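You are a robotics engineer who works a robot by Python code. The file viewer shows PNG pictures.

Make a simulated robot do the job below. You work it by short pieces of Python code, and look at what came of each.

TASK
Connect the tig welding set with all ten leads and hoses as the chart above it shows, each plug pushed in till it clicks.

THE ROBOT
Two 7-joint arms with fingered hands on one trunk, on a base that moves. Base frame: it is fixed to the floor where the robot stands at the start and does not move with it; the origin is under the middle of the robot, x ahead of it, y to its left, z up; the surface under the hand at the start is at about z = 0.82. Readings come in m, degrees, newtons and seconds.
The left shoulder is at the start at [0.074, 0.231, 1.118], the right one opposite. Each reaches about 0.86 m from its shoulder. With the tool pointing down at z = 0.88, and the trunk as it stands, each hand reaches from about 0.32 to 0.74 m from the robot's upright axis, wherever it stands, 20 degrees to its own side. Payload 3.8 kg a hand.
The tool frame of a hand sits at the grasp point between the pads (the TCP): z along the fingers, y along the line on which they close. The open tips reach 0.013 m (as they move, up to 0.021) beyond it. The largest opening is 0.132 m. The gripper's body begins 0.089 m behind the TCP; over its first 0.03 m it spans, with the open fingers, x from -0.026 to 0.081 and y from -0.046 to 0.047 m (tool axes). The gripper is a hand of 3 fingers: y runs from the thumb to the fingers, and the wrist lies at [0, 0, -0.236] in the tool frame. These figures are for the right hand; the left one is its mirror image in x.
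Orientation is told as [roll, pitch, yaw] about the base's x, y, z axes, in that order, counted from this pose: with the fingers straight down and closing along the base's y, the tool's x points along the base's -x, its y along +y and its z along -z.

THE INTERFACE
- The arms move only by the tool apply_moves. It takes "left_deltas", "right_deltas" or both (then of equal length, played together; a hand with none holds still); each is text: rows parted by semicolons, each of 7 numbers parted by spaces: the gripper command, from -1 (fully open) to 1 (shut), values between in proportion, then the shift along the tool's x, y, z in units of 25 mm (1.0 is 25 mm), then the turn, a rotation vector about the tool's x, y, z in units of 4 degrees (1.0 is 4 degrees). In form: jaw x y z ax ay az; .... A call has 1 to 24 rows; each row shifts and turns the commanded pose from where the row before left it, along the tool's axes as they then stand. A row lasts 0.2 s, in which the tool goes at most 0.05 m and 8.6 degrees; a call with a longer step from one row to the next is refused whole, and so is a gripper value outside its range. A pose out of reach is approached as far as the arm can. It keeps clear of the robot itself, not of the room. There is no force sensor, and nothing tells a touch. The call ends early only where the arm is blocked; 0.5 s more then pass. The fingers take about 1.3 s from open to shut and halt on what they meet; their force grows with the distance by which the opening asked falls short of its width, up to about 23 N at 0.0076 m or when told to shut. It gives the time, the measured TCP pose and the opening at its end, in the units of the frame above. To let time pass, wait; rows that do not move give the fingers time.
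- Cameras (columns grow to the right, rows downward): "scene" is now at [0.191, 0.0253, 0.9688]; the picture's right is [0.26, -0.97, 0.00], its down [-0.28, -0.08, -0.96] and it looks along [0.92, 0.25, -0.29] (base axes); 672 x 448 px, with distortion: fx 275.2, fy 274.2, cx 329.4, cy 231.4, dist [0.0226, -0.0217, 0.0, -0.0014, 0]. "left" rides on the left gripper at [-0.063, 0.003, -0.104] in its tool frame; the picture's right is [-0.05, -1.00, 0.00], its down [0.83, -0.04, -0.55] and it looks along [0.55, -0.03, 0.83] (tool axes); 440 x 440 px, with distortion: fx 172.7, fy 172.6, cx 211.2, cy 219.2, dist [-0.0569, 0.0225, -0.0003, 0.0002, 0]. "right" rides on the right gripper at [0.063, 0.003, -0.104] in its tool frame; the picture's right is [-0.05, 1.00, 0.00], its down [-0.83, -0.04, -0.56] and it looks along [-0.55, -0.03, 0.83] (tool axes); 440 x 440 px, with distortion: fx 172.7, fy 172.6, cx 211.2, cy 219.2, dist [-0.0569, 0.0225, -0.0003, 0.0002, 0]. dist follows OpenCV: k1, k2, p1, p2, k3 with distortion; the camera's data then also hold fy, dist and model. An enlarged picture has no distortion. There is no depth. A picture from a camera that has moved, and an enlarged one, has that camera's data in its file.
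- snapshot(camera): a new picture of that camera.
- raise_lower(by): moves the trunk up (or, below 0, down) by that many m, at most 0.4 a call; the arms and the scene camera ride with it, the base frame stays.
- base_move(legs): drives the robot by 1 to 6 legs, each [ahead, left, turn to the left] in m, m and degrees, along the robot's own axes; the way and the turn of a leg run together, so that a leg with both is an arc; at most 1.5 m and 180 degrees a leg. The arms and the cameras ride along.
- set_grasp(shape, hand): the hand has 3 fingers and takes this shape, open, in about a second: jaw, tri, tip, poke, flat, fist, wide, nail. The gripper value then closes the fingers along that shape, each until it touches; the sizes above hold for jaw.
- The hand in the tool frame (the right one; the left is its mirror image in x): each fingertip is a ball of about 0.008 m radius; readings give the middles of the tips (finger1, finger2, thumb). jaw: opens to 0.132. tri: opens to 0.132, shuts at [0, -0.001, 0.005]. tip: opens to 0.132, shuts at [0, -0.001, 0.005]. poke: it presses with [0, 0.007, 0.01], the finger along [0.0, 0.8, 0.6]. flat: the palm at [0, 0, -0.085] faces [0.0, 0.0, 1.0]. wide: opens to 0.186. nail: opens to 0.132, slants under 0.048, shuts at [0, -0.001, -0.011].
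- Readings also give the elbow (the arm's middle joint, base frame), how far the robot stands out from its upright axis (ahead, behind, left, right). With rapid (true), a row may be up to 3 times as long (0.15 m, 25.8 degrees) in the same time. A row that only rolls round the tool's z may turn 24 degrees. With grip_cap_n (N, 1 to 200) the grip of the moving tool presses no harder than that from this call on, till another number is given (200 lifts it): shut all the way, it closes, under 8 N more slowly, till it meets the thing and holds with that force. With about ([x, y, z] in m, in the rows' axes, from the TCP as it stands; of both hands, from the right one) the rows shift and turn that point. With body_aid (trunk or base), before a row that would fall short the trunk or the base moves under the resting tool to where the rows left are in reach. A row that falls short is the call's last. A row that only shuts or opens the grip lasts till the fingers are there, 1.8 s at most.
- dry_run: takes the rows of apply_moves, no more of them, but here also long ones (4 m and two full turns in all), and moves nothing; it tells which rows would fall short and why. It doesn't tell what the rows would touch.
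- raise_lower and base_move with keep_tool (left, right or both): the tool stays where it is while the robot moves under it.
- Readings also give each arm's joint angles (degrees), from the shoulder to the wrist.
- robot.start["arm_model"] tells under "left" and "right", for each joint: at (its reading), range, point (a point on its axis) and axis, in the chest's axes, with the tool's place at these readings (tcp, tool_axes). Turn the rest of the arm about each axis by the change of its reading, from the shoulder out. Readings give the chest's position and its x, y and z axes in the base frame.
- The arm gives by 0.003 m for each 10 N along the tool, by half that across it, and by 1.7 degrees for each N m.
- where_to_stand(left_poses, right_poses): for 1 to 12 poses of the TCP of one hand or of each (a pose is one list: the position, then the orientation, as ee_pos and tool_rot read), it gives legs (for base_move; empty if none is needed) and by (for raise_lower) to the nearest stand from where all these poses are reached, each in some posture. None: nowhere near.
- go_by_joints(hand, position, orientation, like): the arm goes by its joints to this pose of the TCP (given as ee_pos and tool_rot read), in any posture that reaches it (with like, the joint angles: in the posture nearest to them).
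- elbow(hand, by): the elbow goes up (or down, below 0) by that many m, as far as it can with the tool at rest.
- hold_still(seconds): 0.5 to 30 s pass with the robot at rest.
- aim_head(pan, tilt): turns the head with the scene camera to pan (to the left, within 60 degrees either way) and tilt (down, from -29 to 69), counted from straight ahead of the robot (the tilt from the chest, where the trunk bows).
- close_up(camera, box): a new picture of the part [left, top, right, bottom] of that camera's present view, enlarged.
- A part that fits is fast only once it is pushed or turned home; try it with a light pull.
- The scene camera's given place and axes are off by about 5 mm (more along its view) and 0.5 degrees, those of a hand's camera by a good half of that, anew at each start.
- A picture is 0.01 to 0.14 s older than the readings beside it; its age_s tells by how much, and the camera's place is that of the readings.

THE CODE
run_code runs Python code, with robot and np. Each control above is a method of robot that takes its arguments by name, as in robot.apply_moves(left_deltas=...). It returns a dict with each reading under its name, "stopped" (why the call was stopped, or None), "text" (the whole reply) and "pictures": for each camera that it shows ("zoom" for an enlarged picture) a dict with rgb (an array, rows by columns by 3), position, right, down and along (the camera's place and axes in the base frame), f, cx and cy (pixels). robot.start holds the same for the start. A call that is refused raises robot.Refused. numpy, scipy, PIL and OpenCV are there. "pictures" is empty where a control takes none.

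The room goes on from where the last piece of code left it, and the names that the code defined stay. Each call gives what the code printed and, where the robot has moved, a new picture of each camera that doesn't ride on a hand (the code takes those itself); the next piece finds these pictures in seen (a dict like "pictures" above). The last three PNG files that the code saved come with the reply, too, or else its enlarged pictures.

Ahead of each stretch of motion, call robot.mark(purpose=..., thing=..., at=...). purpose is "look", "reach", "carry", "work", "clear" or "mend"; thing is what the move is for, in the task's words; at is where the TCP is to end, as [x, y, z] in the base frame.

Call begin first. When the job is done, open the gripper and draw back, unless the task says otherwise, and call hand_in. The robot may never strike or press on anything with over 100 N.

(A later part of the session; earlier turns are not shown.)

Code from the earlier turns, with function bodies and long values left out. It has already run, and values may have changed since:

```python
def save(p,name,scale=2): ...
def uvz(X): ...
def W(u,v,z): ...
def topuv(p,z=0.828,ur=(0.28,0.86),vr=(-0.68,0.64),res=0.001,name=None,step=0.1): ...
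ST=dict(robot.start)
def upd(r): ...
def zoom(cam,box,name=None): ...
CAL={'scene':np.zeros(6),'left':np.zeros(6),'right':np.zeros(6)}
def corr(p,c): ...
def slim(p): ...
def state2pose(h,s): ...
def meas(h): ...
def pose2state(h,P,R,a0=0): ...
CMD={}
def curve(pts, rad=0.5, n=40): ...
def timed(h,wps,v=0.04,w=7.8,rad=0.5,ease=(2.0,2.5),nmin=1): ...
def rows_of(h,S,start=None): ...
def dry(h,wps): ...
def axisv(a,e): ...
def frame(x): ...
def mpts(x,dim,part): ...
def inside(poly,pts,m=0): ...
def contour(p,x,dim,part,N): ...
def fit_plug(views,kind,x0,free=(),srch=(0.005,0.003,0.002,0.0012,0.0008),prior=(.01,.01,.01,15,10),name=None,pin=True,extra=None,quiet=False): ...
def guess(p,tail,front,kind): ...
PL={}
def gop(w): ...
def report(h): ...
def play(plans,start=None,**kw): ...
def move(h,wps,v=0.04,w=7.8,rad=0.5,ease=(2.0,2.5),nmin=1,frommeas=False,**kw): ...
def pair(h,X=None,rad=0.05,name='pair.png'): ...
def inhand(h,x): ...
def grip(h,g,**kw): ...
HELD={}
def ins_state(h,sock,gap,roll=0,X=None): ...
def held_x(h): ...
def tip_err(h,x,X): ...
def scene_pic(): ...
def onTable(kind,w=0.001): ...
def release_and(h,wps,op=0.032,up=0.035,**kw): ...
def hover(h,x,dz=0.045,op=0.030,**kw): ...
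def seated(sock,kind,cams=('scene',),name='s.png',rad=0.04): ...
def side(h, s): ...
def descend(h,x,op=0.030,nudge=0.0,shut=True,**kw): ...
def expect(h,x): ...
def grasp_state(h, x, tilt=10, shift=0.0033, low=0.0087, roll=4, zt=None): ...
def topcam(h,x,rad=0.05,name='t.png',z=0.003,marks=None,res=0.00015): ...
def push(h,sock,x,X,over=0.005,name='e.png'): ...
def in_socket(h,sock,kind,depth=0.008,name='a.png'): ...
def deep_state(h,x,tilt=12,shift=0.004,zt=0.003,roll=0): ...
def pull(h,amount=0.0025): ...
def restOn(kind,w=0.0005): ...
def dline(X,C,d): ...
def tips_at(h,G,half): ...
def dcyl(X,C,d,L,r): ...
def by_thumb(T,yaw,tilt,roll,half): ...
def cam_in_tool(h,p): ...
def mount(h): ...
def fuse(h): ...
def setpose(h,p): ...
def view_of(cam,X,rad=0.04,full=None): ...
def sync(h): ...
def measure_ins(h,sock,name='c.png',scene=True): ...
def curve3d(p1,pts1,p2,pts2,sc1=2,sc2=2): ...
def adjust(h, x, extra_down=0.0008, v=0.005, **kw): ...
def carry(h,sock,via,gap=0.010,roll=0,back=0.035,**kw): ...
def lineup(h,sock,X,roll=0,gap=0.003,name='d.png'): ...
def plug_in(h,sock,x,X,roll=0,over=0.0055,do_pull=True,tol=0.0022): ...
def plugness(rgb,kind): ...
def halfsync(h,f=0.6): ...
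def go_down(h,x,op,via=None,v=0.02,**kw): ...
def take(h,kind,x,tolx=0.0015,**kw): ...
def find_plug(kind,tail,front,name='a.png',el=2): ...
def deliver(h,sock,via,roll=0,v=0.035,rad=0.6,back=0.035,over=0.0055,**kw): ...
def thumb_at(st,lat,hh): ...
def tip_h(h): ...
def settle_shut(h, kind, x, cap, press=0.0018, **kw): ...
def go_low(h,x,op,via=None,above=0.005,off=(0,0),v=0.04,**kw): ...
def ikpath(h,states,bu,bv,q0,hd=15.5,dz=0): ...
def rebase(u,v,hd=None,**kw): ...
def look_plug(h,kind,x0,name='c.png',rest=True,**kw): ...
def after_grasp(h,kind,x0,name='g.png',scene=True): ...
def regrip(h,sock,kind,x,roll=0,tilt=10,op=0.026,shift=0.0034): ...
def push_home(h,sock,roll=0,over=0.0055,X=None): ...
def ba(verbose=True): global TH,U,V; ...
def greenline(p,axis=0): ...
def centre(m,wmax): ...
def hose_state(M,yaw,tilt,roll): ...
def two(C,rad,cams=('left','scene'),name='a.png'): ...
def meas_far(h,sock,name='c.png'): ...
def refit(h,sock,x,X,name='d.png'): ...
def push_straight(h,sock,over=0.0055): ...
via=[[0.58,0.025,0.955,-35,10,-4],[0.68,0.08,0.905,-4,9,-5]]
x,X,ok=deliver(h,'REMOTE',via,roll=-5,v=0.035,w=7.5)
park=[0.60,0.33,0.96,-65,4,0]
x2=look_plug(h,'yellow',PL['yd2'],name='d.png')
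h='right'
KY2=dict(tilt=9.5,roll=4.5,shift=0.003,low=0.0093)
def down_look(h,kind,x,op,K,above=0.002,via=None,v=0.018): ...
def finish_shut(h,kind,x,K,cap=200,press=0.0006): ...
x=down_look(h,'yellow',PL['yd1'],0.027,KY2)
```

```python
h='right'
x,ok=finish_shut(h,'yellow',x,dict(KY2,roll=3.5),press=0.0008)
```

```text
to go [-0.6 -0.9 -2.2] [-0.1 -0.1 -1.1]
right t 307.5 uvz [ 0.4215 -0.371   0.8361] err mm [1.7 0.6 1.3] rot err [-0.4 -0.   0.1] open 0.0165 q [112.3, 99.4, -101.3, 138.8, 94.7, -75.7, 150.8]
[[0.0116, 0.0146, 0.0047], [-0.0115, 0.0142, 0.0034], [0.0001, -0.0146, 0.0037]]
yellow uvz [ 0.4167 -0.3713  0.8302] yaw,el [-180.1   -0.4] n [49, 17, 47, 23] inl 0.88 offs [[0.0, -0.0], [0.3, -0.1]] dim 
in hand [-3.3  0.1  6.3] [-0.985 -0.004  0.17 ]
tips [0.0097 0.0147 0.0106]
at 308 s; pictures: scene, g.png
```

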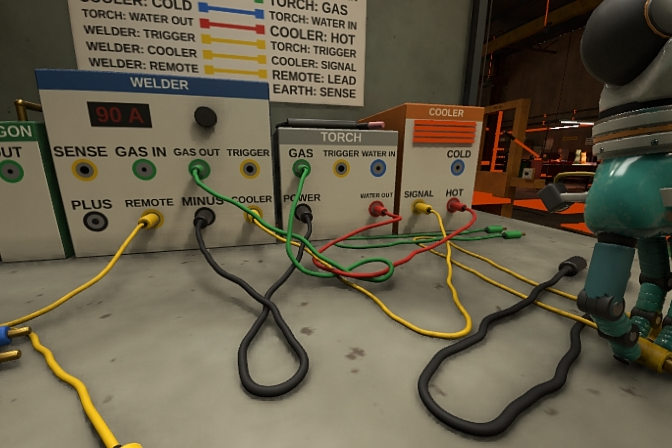

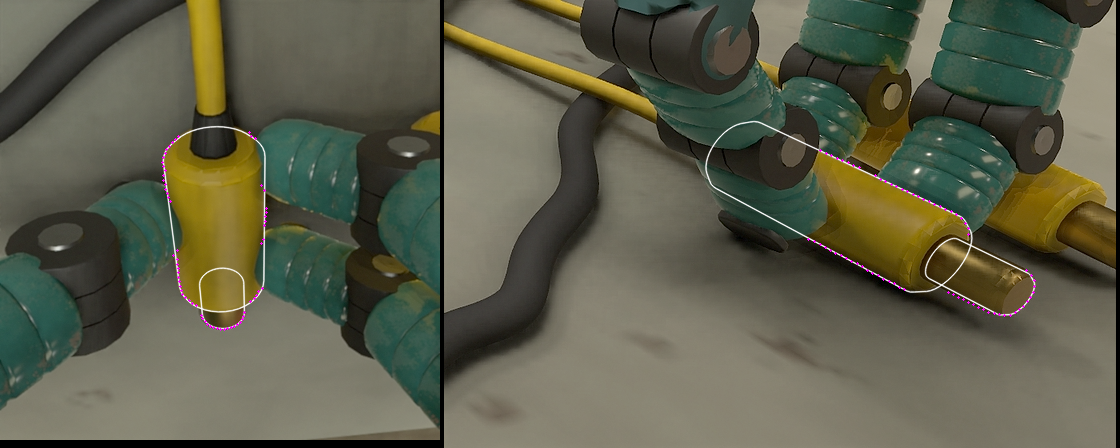

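```python
h='right'
ROLL=26
I=ins_state(h,'WTRIG',0,ROLL); print(I)
c=CMD[h].copy()
w1=[[c[0],c[1]+0.004,0.885,-180,8,3],[0.435,-0.28,1.0,-172,6,3],[0.48,-0.13,1.06,-125,8,3]]
w2=[[0.58,-0.075,1.04,-48,10,10],[0.68,-0.07,0.985,-5,10,23]]
dry(h,w1+w2+[I,I+[0.016,0,0,0,0,0]])
robot.mark(purpose="carry",thing="yellow plug to welder TRIGGER",at=W(*I[:3]).tolist())
move(h,w1,v=0.028,w=7,rad=0.6)
print(ST['right_fingertips'])
x=after_grasp(h,'yellow',held_x(h))
```

```text
[ 0.7754 -0.0731  0.9658  0.252   9.9213 26.    ]
every row is in reach
right fingertips at the last pose, as now bent (base frame): [[0.767, 0.162, 0.966], [0.79, 0.166, 0.97], [0.786, 0.138, 0.956]]
right t 311.1 uvz [ 0.4826 -0.1277  1.0598] err mm [ 2.6  2.3 -0.2] rot err [-0.2  0.3 -0.1] open 0.0162 q [140.0, 54.4, -78.4, 111.0, 123.5, -99.6, 123.7]
[[0.0116, 0.0146, 0.0047], [-0.012, 0.0143, 0.0056], [0.0001, -0.0146, 0.0037]]
[[0.0116, 0.0146, 0.0047], [-0.012, 0.0143, 0.0056], [0.0001, -0.0146, 0.0037]]
yellow uvz [ 0.4793 -0.132   1.0529] yaw,el [-126.    1.] n [62, 17] inl 0.86 offs [[-0.0, -0.0]] dim 
in hand [-3.9 -0.   7.8] [-0.992 -0.014  0.126]
at 311 s; pictures: scene, g.png
```

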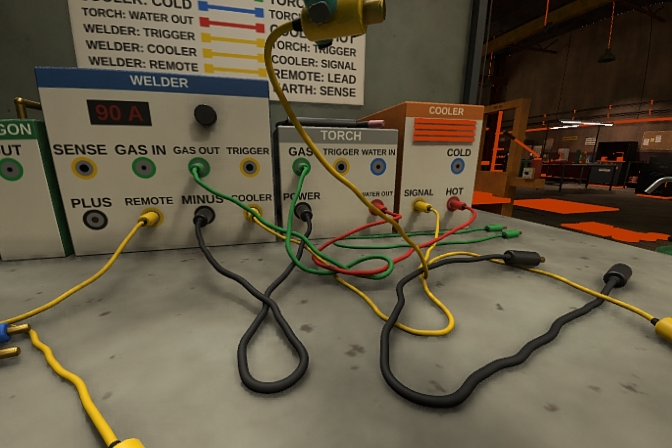

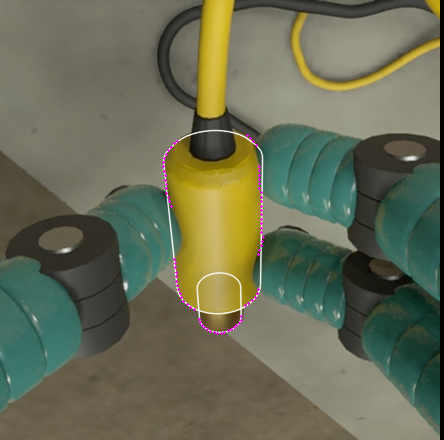

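```python
h='right'
carry(h,'WTRIG',w2,gap=0.012,roll=ROLL,v=0.035,w=7.5,rad=0.6); print(ST['right_fingertips'])
if ST['right_opening']>0.008: x,X=measure_ins(h,'WTRIG')
p=view_of('scene',W(0.78,-0.07,1.0),0.11); save(p,'a.png',1.5)
```

```text
right t 316.0 uvz [ 0.7654 -0.0716  0.9646] err mm [ 2.6  2.2 -2.7] rot err [-0.1  0.2  0.1] open 0.0164 q [110.8, 42.5, -64.1, 63.4, 100.9, -76.4, -44.0]
[[0.0122, 0.0141, 0.0047], [-0.0117, 0.0137, 0.0036], [0.0001, -0.0146, 0.0037]]
yellow uvz [ 0.7698 -0.0678  0.958 ] yaw,el [1.5 0.1] n [58, 11, 26, 0] inl 0.8 offs [[0.0, 0.0], [0.1, 0.4]] dim 
ring (np.float64(16.61), 62) vs model [0.4 0.4 0.6] | tip-socket mm [-10.3   3.1  -3.4] in hand [-4.  -0.1  8.7] [-0.991  0.01   0.132]
at 316 s; pictures: scene, c.png, a.png
```

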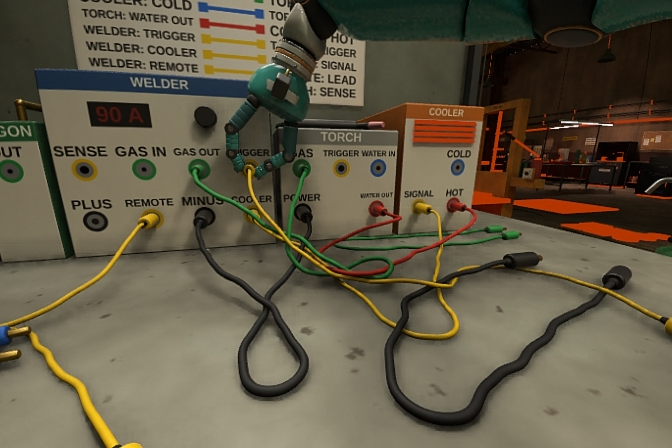

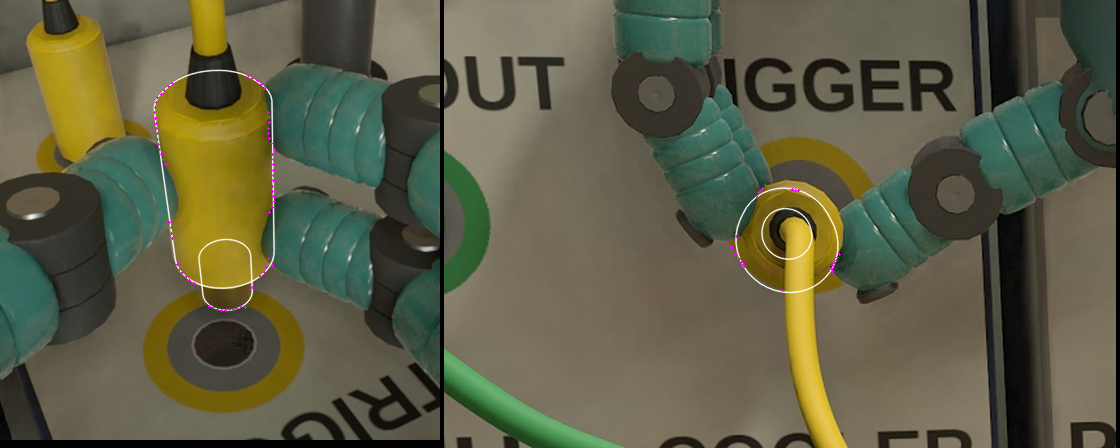

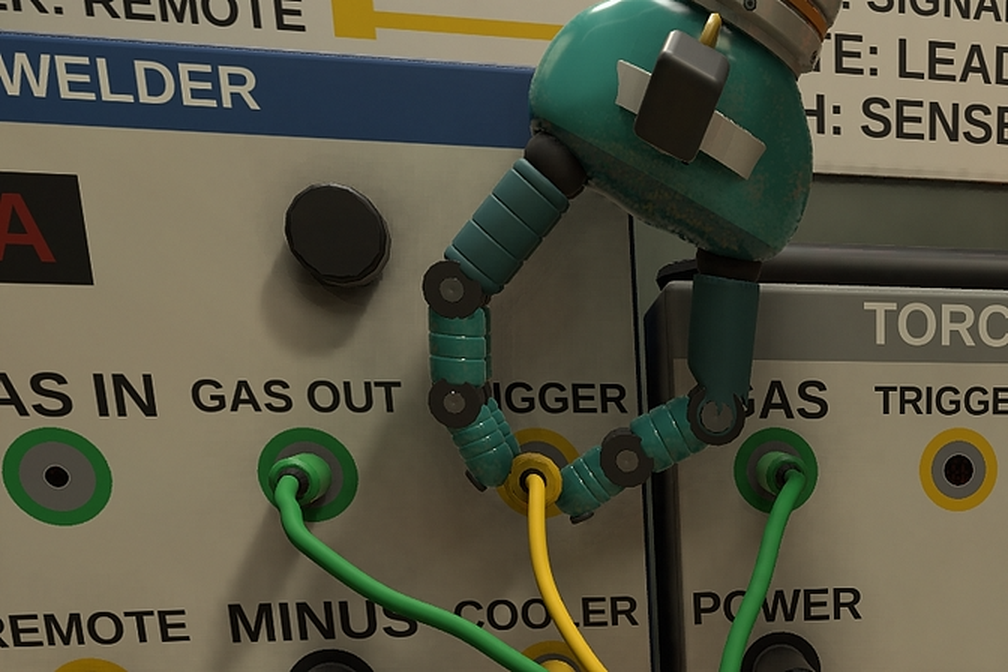

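```python
h='right'
k,c_,d_=HELD[h]; HELD[h]=(k,c_+np.array([0.0005,0,-0.0012]),d_)
x,X,ok=plug_in(h,'WTRIG',x,X,roll=ROLL); print(ok)
```

```text
right t 316.8 uvz [ 0.7729 -0.075   0.9685] err mm [ 2.2  0.6 -1.2] rot err [-0.3 -0.1  0. ] open 0.0164 q [111.4, 42.0, -64.1, 61.6, 100.6, -76.6, -43.7]
yellow uvz [ 0.7763 -0.0721  0.9616] yaw,el [-0.2 -0.8] n [47, 17, 45, 0] inl 0.75 offs [[0.0, -0.0], [0.2, -0.1]] dim 
ring (np.float64(16.62), 45) vs model [ 0.3 -0.6 -0.4] | tip-socket mm [-3.7 -0.9  0.8] in hand [-3.5 -0.1  7.8] [-0.989  0.     0.146]
right t 319.4 uvz [ 0.7879 -0.0725  0.9673] err mm [-2.6  2.  -1.6] rot err [-0.4  0.4  0.3] open 0.0163 q [112.4, 38.4, -63.8, 53.5, 100.8, -78.1, -48.2]
[[0.0122, 0.0141, 0.0047], [-0.0121, 0.013, 0.0042], [0.0001, -0.0146, 0.0037]]
yellow uvz [ 0.7908 -0.0701  0.9607] yaw,el [-0.7 -0.9] n [47, 0, 39, 0] inl 0.8 offs [[0.0, -0.0], [0.4, -0.0]] dim 
ring (np.float64(16.73), 25) vs model [-0.   0.1  0.1] | tip-socket mm [11.2  0.1 -0.6] in hand [-2.6 -0.4  7.8] [-0.99  -0.009  0.138]
right t 320.4 uvz [ 0.7866 -0.0735  0.9665] err mm [ 2.4  1.  -2.4] rot err [-0.2 -0.2  0.1] open 0.0163 q [112.9, 39.9, -65.7, 56.0, 102.0, -76.4, -47.0]
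hand came back mm 0.6
yellow uvz [ 0.7902 -0.0713  0.9607] yaw,el [ 0.  -0.6] n [43, 0, 56, 0] inl 0.78 offs [[-0.0, -0.0], [-0.4, -0.9]] dim 
ring (np.float64(16.81), 25) vs model [-0.1 -0.7 -0.5] | tip-socket mm [10.6 -0.   0.1] in hand [-3.  -0.2  7.4] [-0.989  0.004  0.146]
True
at 320 s; pictures: scene, d.png, e.png, f.png
```

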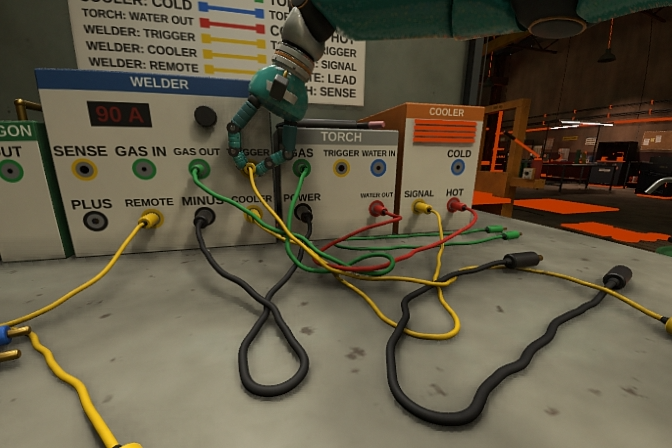

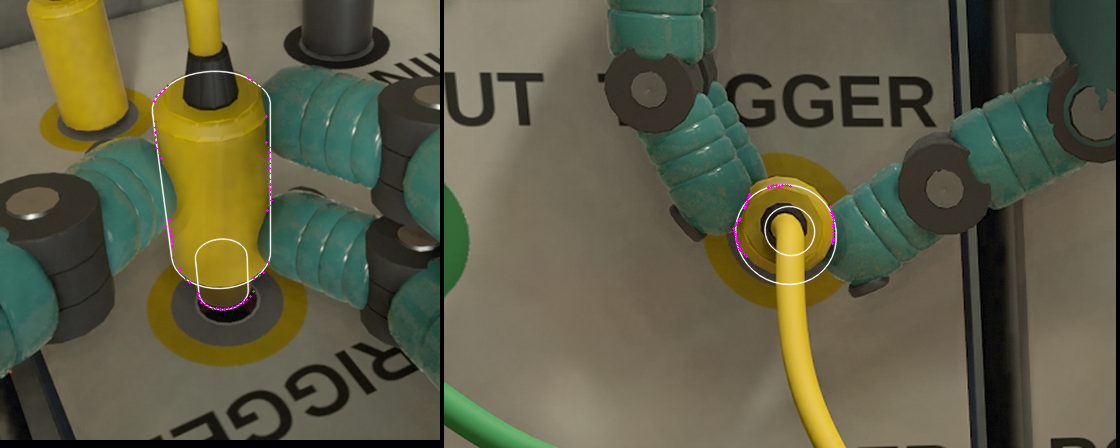

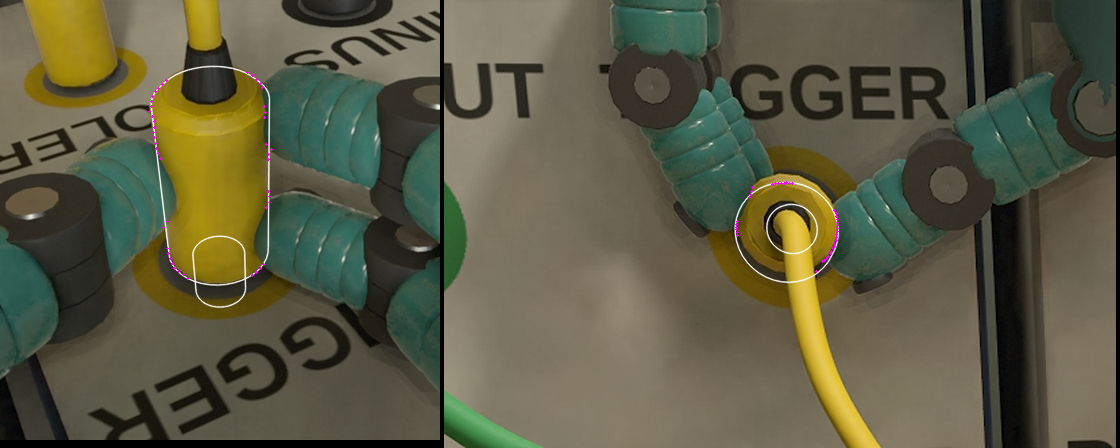

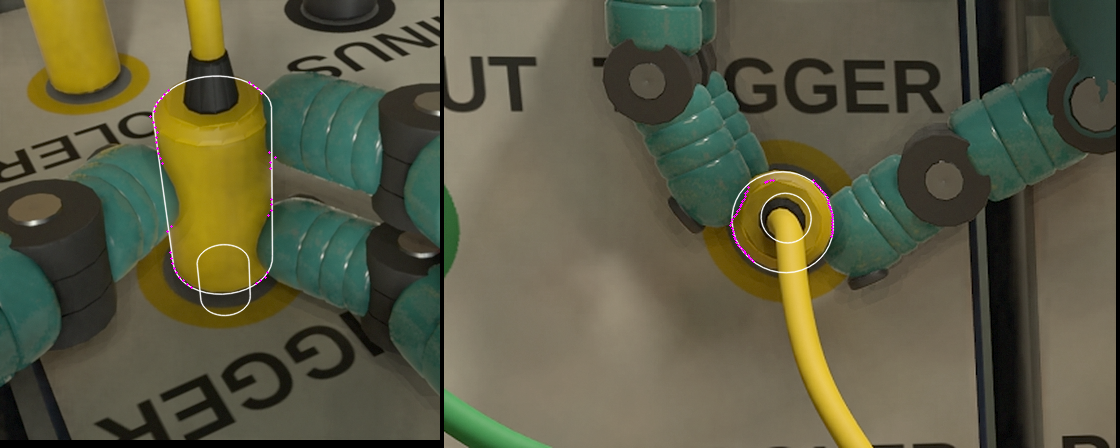

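```python
h='right'
move(h,[CMD[h]+[-0.0025,0,0,0,0,0]],v=0.004,ease=(1,1))
x,X=measure_ins(h,'WTRIG',name='f.png')
BIAS={'left':0.0,'right':0.0}
_lineup0=lineup
def lineup(h,sock,X,roll=0,gap=0.003,name='d.png'):
    r=_lineup0(h,sock,X,roll,gap,name); BIAS[h]=uvz(meas(h)[0])[0]-CMD[h][0]; return r
def pull(h,amount=0.003):
    u0=uvz(meas(h)[0])[0]; lag=u0-CMD[h][0]-max(BIAS[h],0)
    move(h,[CMD[h]+[lag-amount,0,0,0,0,0]],v=0.004,ease=(1,1)); print('hand came back mm',round((u0-uvz(meas(h)[0])[0])*1000,1))
s=scene_pic(); topuv(s,z=0.828,ur=(0.33,0.83),vr=(-0.68,0.1),res=0.0007,name='a.png',step=0.05)
z=zoom('scene',[380,220,672,400]); save(z,'b.png',2)
```

```text
right t 321.1 uvz [ 0.7862 -0.0735  0.9663] err mm [ 4.5  1.1 -2.6] rot err [-0.1 -0.3 -0.1] open 0.0163 q [112.7, 40.2, -65.7, 56.8, 101.7, -76.1, -46.4]
yellow uvz [ 0.7892 -0.0714  0.9605] yaw,el [ 0.3 -0.4] n [42, 0, 55, 0] inl 0.81 offs [[-0.0, -0.0], [-0.4, -0.9]] dim 
ring (np.float64(16.94), 27) vs model [-0.3 -0.4 -1.2] | tip-socket mm [ 9.7 -0.2  0.7] in hand [-3.2 -0.3  7.2] [-0.989  0.012  0.149]
at 321 s; pictures: scene, f.png, a.png, b.png
```

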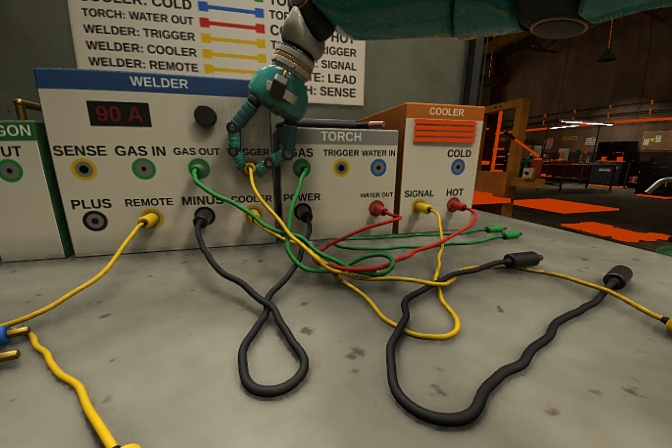

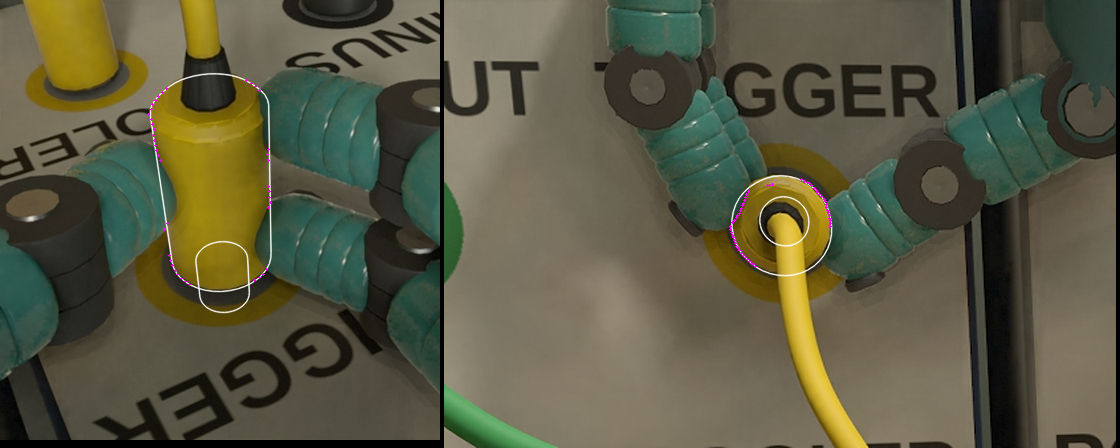

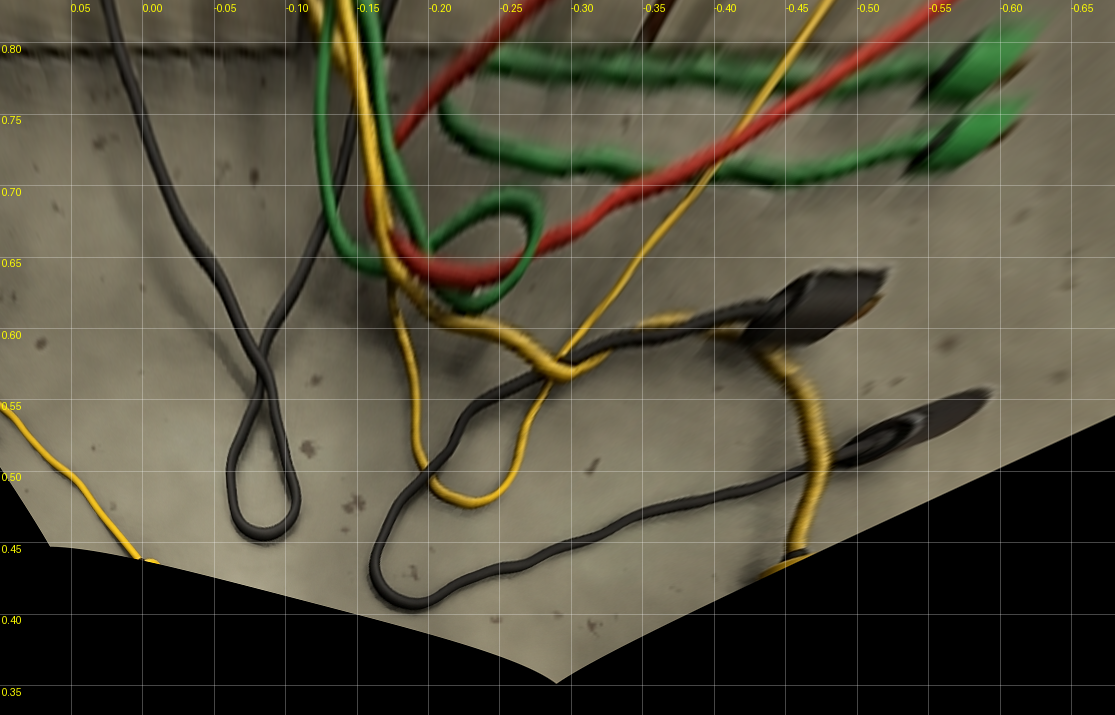

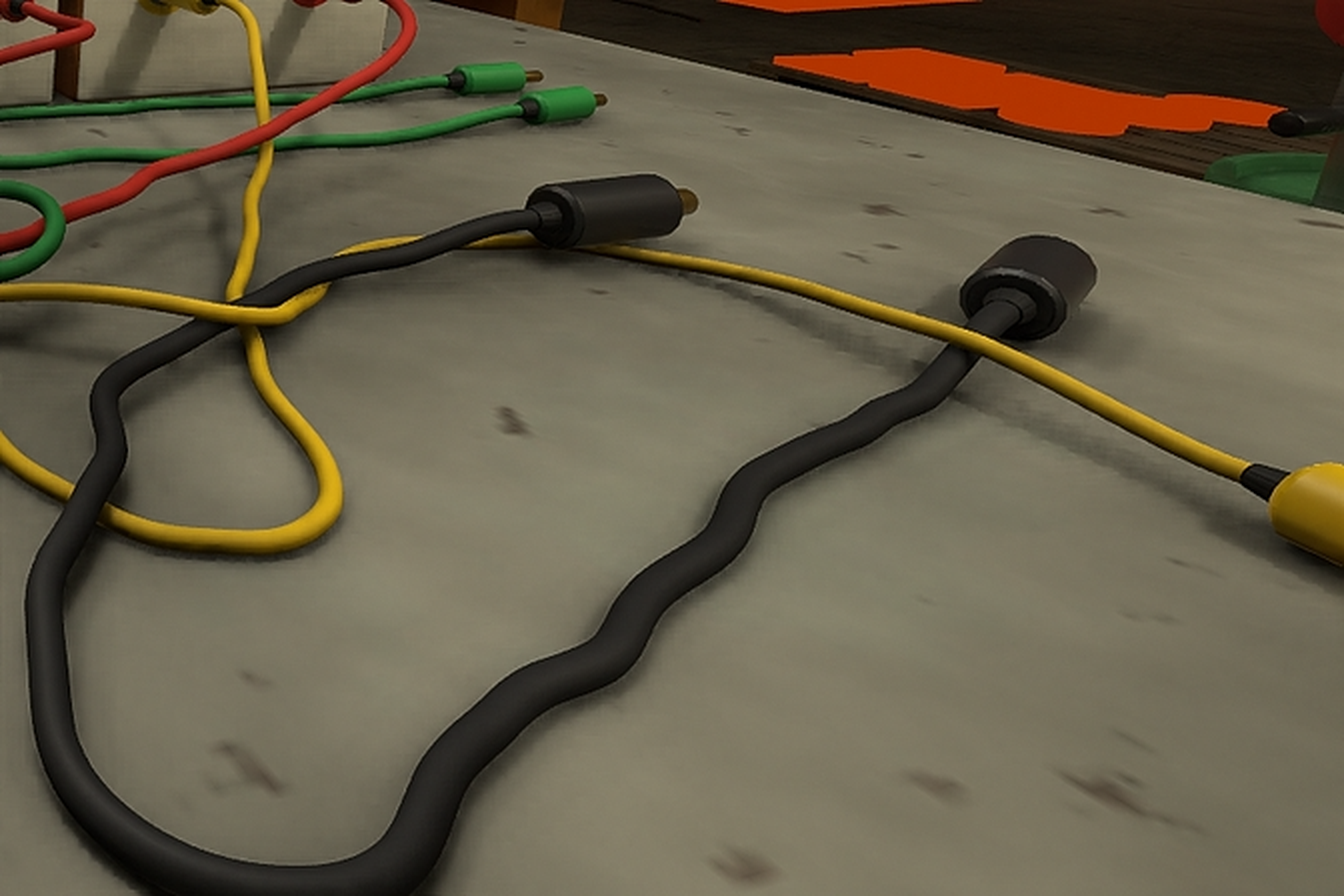

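```python
h='right'
halfsync(h)
xg=np.array([0.42,-0.452,0.8301,-190,0]); Hh=hover(h,xg,dz=0.045,op=0.028,**KY2)
wps=[[0.70,-0.12,1.01,-12,10,18],[0.56,-0.32,1.0,-90,10,6],[0.44,-0.44,0.92,-175,10,4],Hh]
dry(h,wps)
robot.mark(purpose="reach",thing="second plug of the yellow trigger lead",at=W(*grasp_state(h,xg,**KY2)[:3]).tolist())
release_and(h,wps,op=0.028,up=0.03,v=0.042,w=8.2,rad=0.6); HELD.pop(h,None)
seated('WTRIG','yellow')
f=corr(fuse(h),CAL[h]); save(f,'a.png',2)
x=look_plug(h,'yellow',xg,srch=(0.01,0.007,0.005,0.003,0.002,0.0012,0.0008))
```

```text
every row is in reach
right fingertips at the last pose, as now bent (base frame): [[0.545, -0.33, 0.878], [0.522, -0.333, 0.883], [0.531, -0.303, 0.88]]
right t 328.5 uvz [ 0.425  -0.4522  0.8808] err mm [ 1.2  0.1 -0. ] rot err [-0.2  0.5  0.2] open 0.0287 q [100.5, 113.5, -84.4, 131.1, 103.2, -83.5, 139.3]
WTRIG gap mm 1.0 ring 55
yellow uvz [ 0.4154 -0.4452  0.8293] yaw,el [-189.    0.] n [84, 21] inl 1.0 offs [[-0.0, -0.0]] dim 
in tool [-0.7 -9.5 52.1] [-0.985  0.014  0.173]
at 328 s; pictures: scene, s.png, a.png, c.png
```

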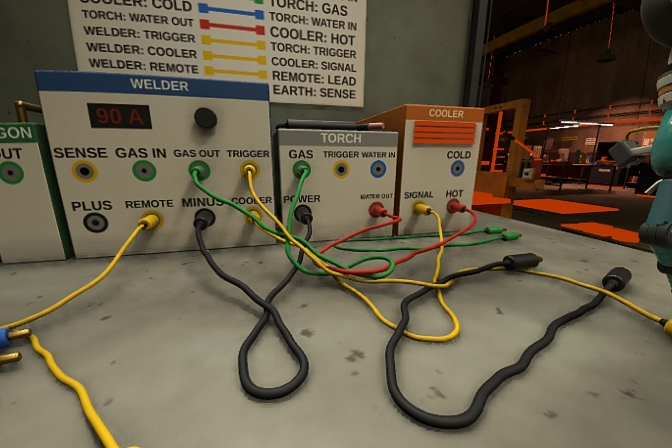

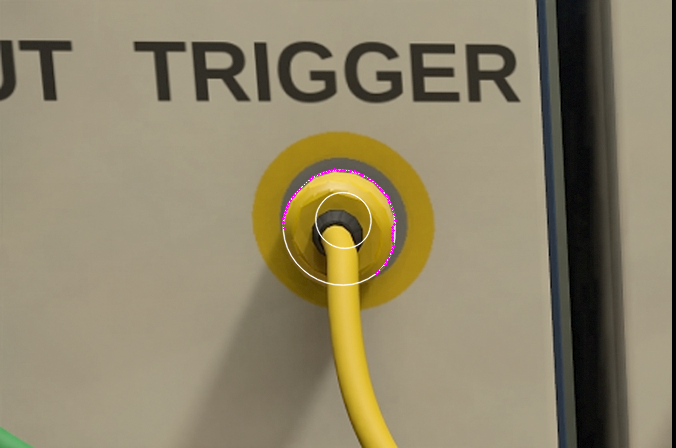

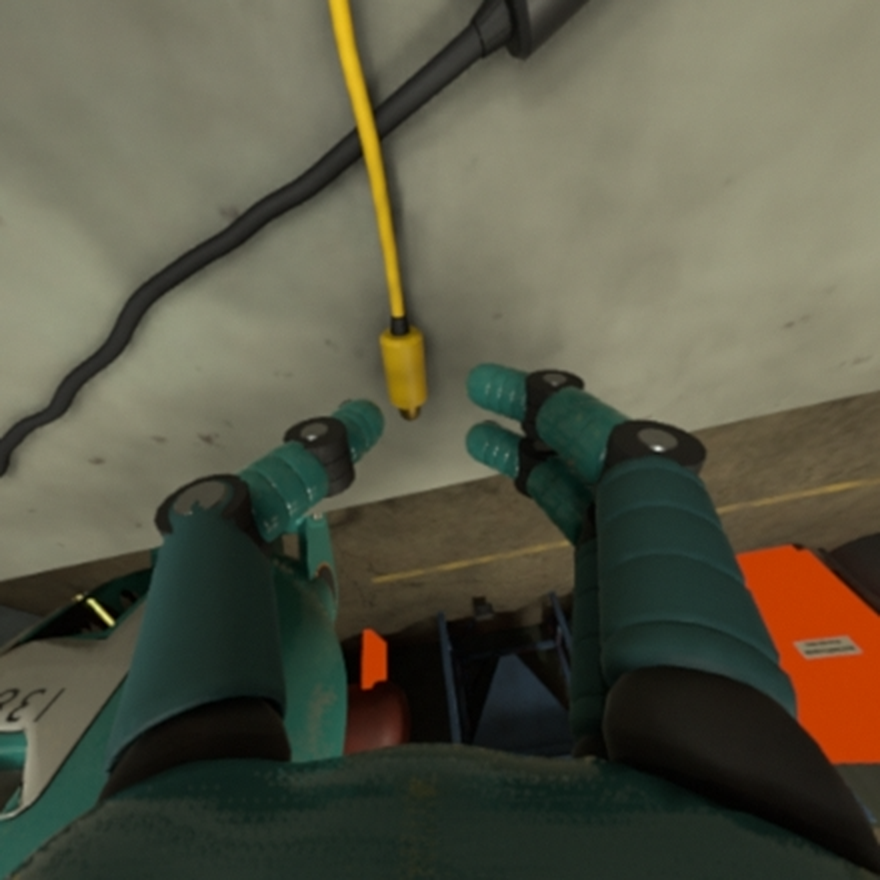

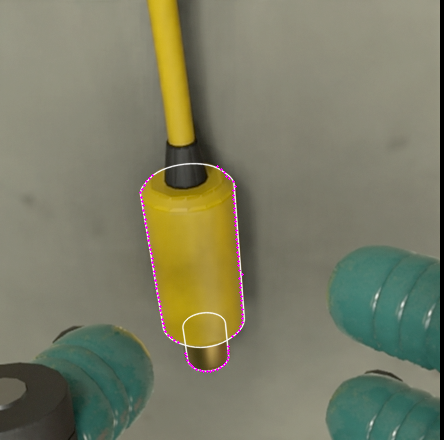

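```python
h='right'
KY2=dict(tilt=9,roll=3.5,shift=0.0026,low=0.0093)
x=down_look(h,'yellow',x,0.027,KY2,above=0.0015)
x,ok=finish_shut(h,'yellow',x,KY2,press=0.001)
```

```text
right t 329.9 uvz [ 0.4183 -0.4443  0.8378] err mm [-0.5  1.1  0.7] rot err [-0.   0.1  0.3] open 0.0287 q [95.2, 111.9, -87.7, 133.1, 97.2, -75.0, 140.5]
yellow uvz [ 0.4151 -0.4444  0.8295] yaw,el [-188.7   -0. ] n [84, 17] inl 0.96 offs [[-0.0, -0.0]] dim 
in tool [-1.5 -0.7  8.6] [-0.987  0.001  0.158]
tips [0.012  0.0154 0.011 ]
to go [ 0.6  0.4 -2.2] [ 0.1 -0.1 -0. ]
right t 331.9 uvz [ 0.4212 -0.4444  0.8357] err mm [1.8 0.6 1.8] rot err [0.  0.2 0.2] open 0.015 q [94.9, 111.5, -87.8, 132.8, 97.0, -74.6, 140.5]
[[0.0125, 0.0148, 0.0052], [-0.012, 0.0128, 0.0053], [-0.0001, -0.0164, 0.0039]]
yellow uvz [ 0.4153 -0.4425  0.8283] yaw,el [-189.1    1.1] n [66, 17] inl 0.88 offs [[-0.0, -0.0]] dim 
in hand [-3.6 -1.4  7.9] [-0.99  -0.005  0.14 ]
tips [0.0087 0.0124 0.0102]
at 332 s; pictures: scene, c.png, g.png
```

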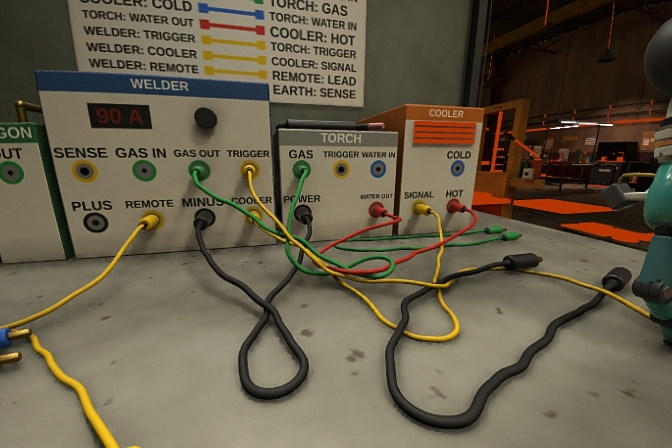

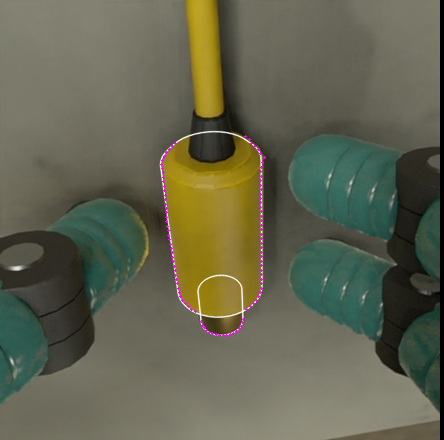

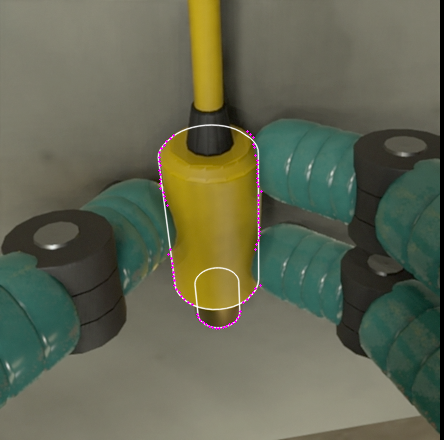

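```python
h='right'
k,c_,d_=HELD[h]; HELD[h]=(k,c_+np.array([0.0005,0,-0.0012]),d_)
I=ins_state(h,'TTRIG',0,0); c=CMD[h].copy()
w1=[[c[0]-0.004,c[1]-0.004,0.85,-185,8,3],[0.395,-0.50,0.86,-158,6,3],[0.40,-0.55,0.88,-135,6,3],[0.44,-0.52,0.97,-105,6,3]]
w2=[[0.56,-0.37,1.01,-50,9,3],[0.68,-0.25,0.985,-8,9,0]]
dry(h,w1+w2+[I,I+[0.016,0,0,0,0,0]])
robot.mark(purpose="carry",thing="yellow plug to torch TRIGGER",at=W(*I[:3]).tolist())
move(h,w1,v=0.025,w=7,rad=0.6)
print(ST['right_fingertips'])
z=zoom('scene',[380,150,672,400]); save(z,'b.png',2)
```

```text
every row is in reach
right fingertips at the last pose, as now bent (base frame): [[0.812, 0.004, 0.962], [0.835, 0.01, 0.965], [0.831, -0.021, 0.965]]
right t 335.4 uvz [ 0.4381 -0.5206  0.9714] err mm [-1.9 -0.6  1.4] rot err [ 0.1  0.2 -0.1] open 0.0154 q [109.9, 127.1, -78.5, 127.3, 103.8, -90.9, 41.0]
[[0.0125, 0.0148, 0.0052], [-0.012, 0.0128, 0.0053], [-0.0005, -0.0158, 0.0025]]
at 336 s; pictures: scene, b.png
```

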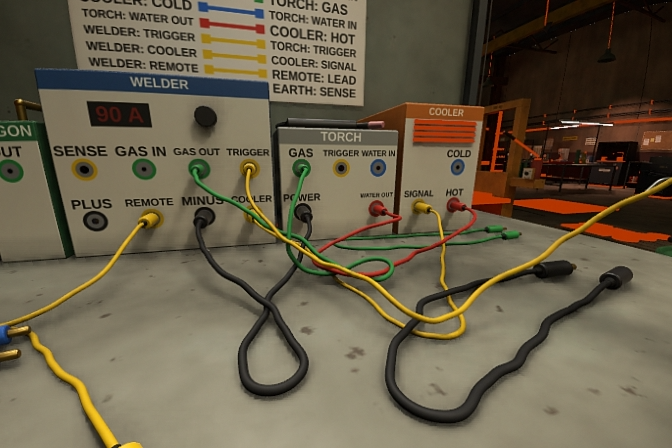

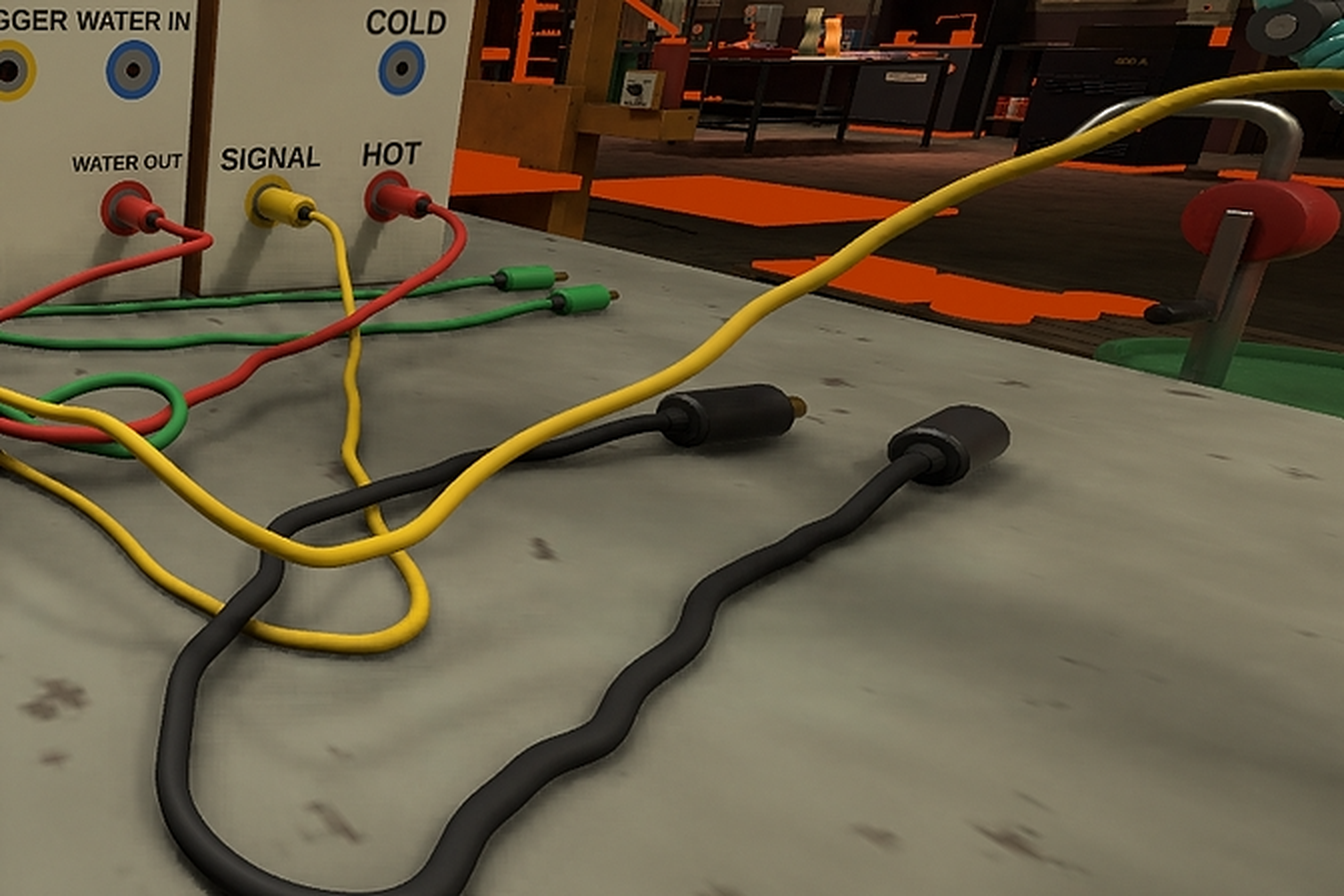

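```python
h='right'
x,X,ok=deliver(h,'TTRIG',w2,roll=0,v=0.035,w=7.5); print(ok)
```

```text
right t 340.0 uvz [ 0.7643 -0.2339  0.9678] err mm [-1.4  0.4  0.9] rot err [-0.1 -0.1 -0. ] open 0.0156 q [116.3, 52.8, -74.8, 67.8, 92.8, -90.4, -48.9]
[[0.0125, 0.0148, 0.0052], [-0.012, 0.0128, 0.0053], [-0.0005, -0.0158, 0.0025]]
yellow uvz [ 0.768  -0.2351  0.9618] yaw,el [-1.5 -1.2] n [43, 14, 16, 0] inl 0.78 offs [[0.0, -0.0], [0.0, -0.5]] dim 
ring (np.float64(16.51), 38) vs model [ 0.3 -0.1  0.9] | tip-socket mm [-12.   -0.   -0.5] in hand [-3.2 -0.9  6.6] [-0.987 -0.031  0.16 ]
right t 340.9 uvz [ 0.7739 -0.2337  0.9694] err mm [-0.6  1.4  2.7] rot err [ 0.1  0.2 -0.3] open 0.0156 q [116.2, 52.0, -74.6, 65.7, 92.1, -89.5, -51.6]
yellow uvz [ 0.7774 -0.2353  0.9636] yaw,el [-0.1  0.5] n [38, 17, 34, 0] inl 0.84 offs [[0.0, 0.0], [0.3, -0.1]] dim 
ring (np.float64(16.63), 45) vs model [0.3 0.2 0.9] | tip-socket mm [-2.6  0.1  2.2] in hand [-3.2 -0.9  6.4] [-0.989 -0.029  0.147]
right t 342.4 uvz [ 0.7888 -0.2344  0.9675] err mm [-4.2  0.8  2.9] rot err [ 0.   0.7 -0.2] open 0.0156 q [116.5, 48.6, -74.5, 58.2, 91.8, -90.0, -55.8]
[[0.0125, 0.0148, 0.0052], [-0.012, 0.0128, 0.0053], [-0.0005, -0.0158, 0.0025]]
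yellow uvz [ 0.7919 -0.2354  0.9617] yaw,el [-0.3 -1.9] n [46, 0, 40, 0] inl 0.8 offs [[0.0, -0.0], [0.6, -0.0]] dim 
ring None vs model [0. 0. 0.] | tip-socket mm [12.2  0.1 -0. ] in hand [-2.3 -1.   6.1] [-0.983 -0.034  0.181]
right t 343.3 uvz [ 0.7875 -0.2357  0.9678] err mm [ 1.8 -0.6  3.2] rot err [-0.2  0.  -0.1] open 0.0156 q [116.2, 49.7, -74.4, 60.6, 91.3, -89.5, -54.5]
hand came back mm 1.2
yellow uvz [ 0.7913 -0.236   0.9616] yaw,el [-0.2 -1. ] n [44, 0, 43, 0] inl 0.83 offs [[-0.0, 0.0], [-0.1, 0.1]] dim 
ring None vs model [0. 0. 0.] | tip-socket mm [11.6 -0.4  0.3] in hand [-2.9 -1.   6. ] [-0.983 -0.034  0.178]
True
at 343 s; pictures: scene, d.png, e.png, f.png
```

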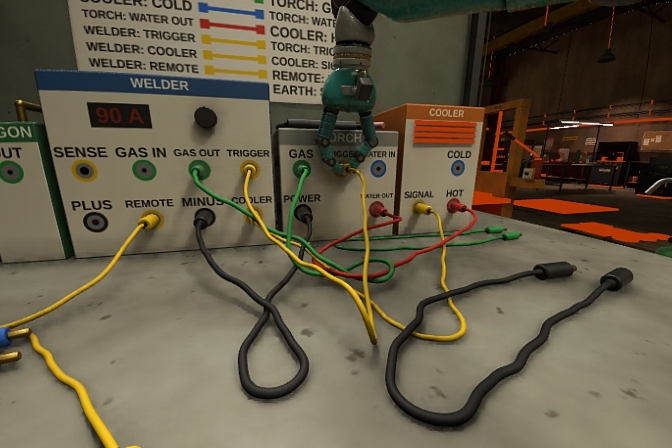

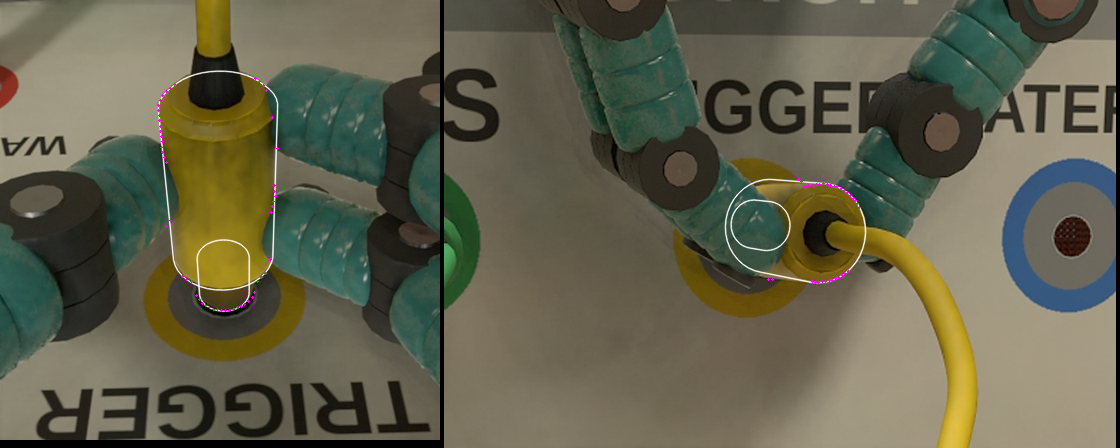

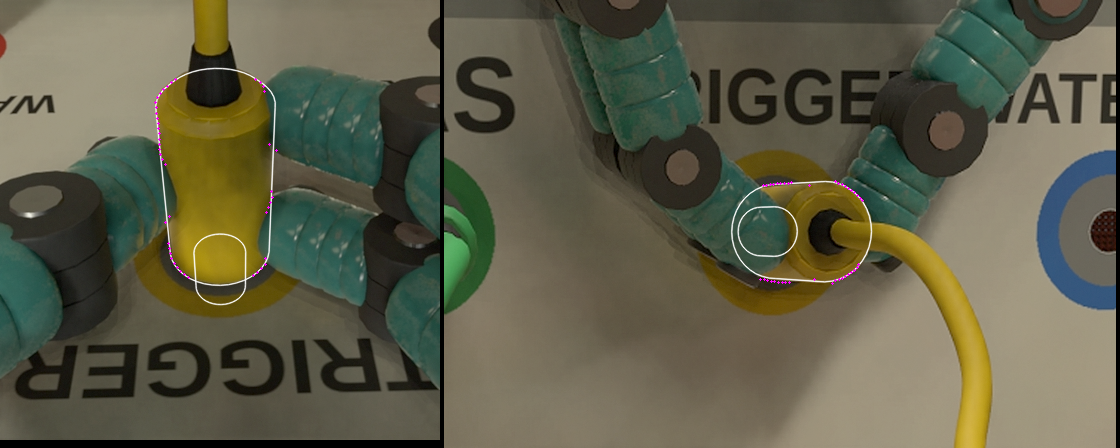

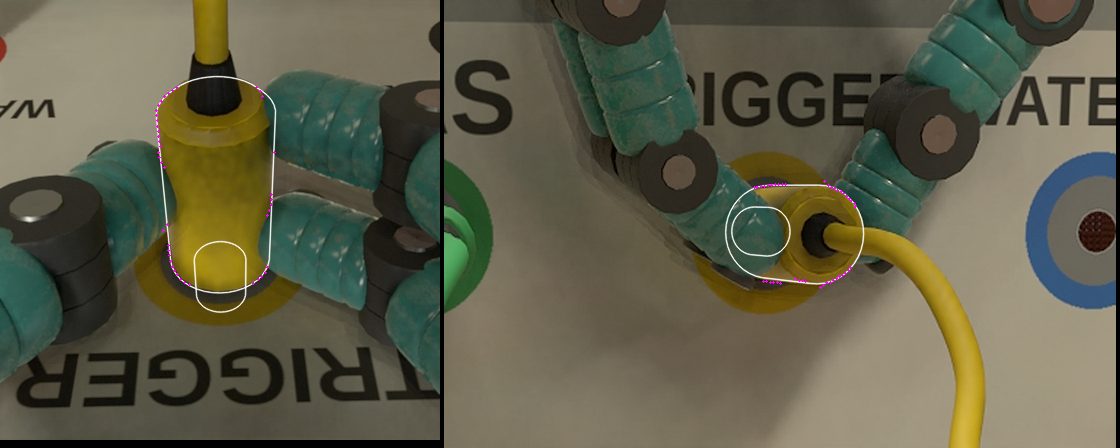

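```python
r=upd(robot.aim_head(pan=32,tilt=18))
s=scene_pic(); save(s,'a.png',2)
topuv(s,z=0.826,ur=(0.33,0.82),vr=(-0.1,0.56),res=0.0006,name='b.png',step=0.05)
save(fuse('left'),'c.png',2)
```

```text
at 345 s; pictures: scene, a.png, b.png, c.png
```

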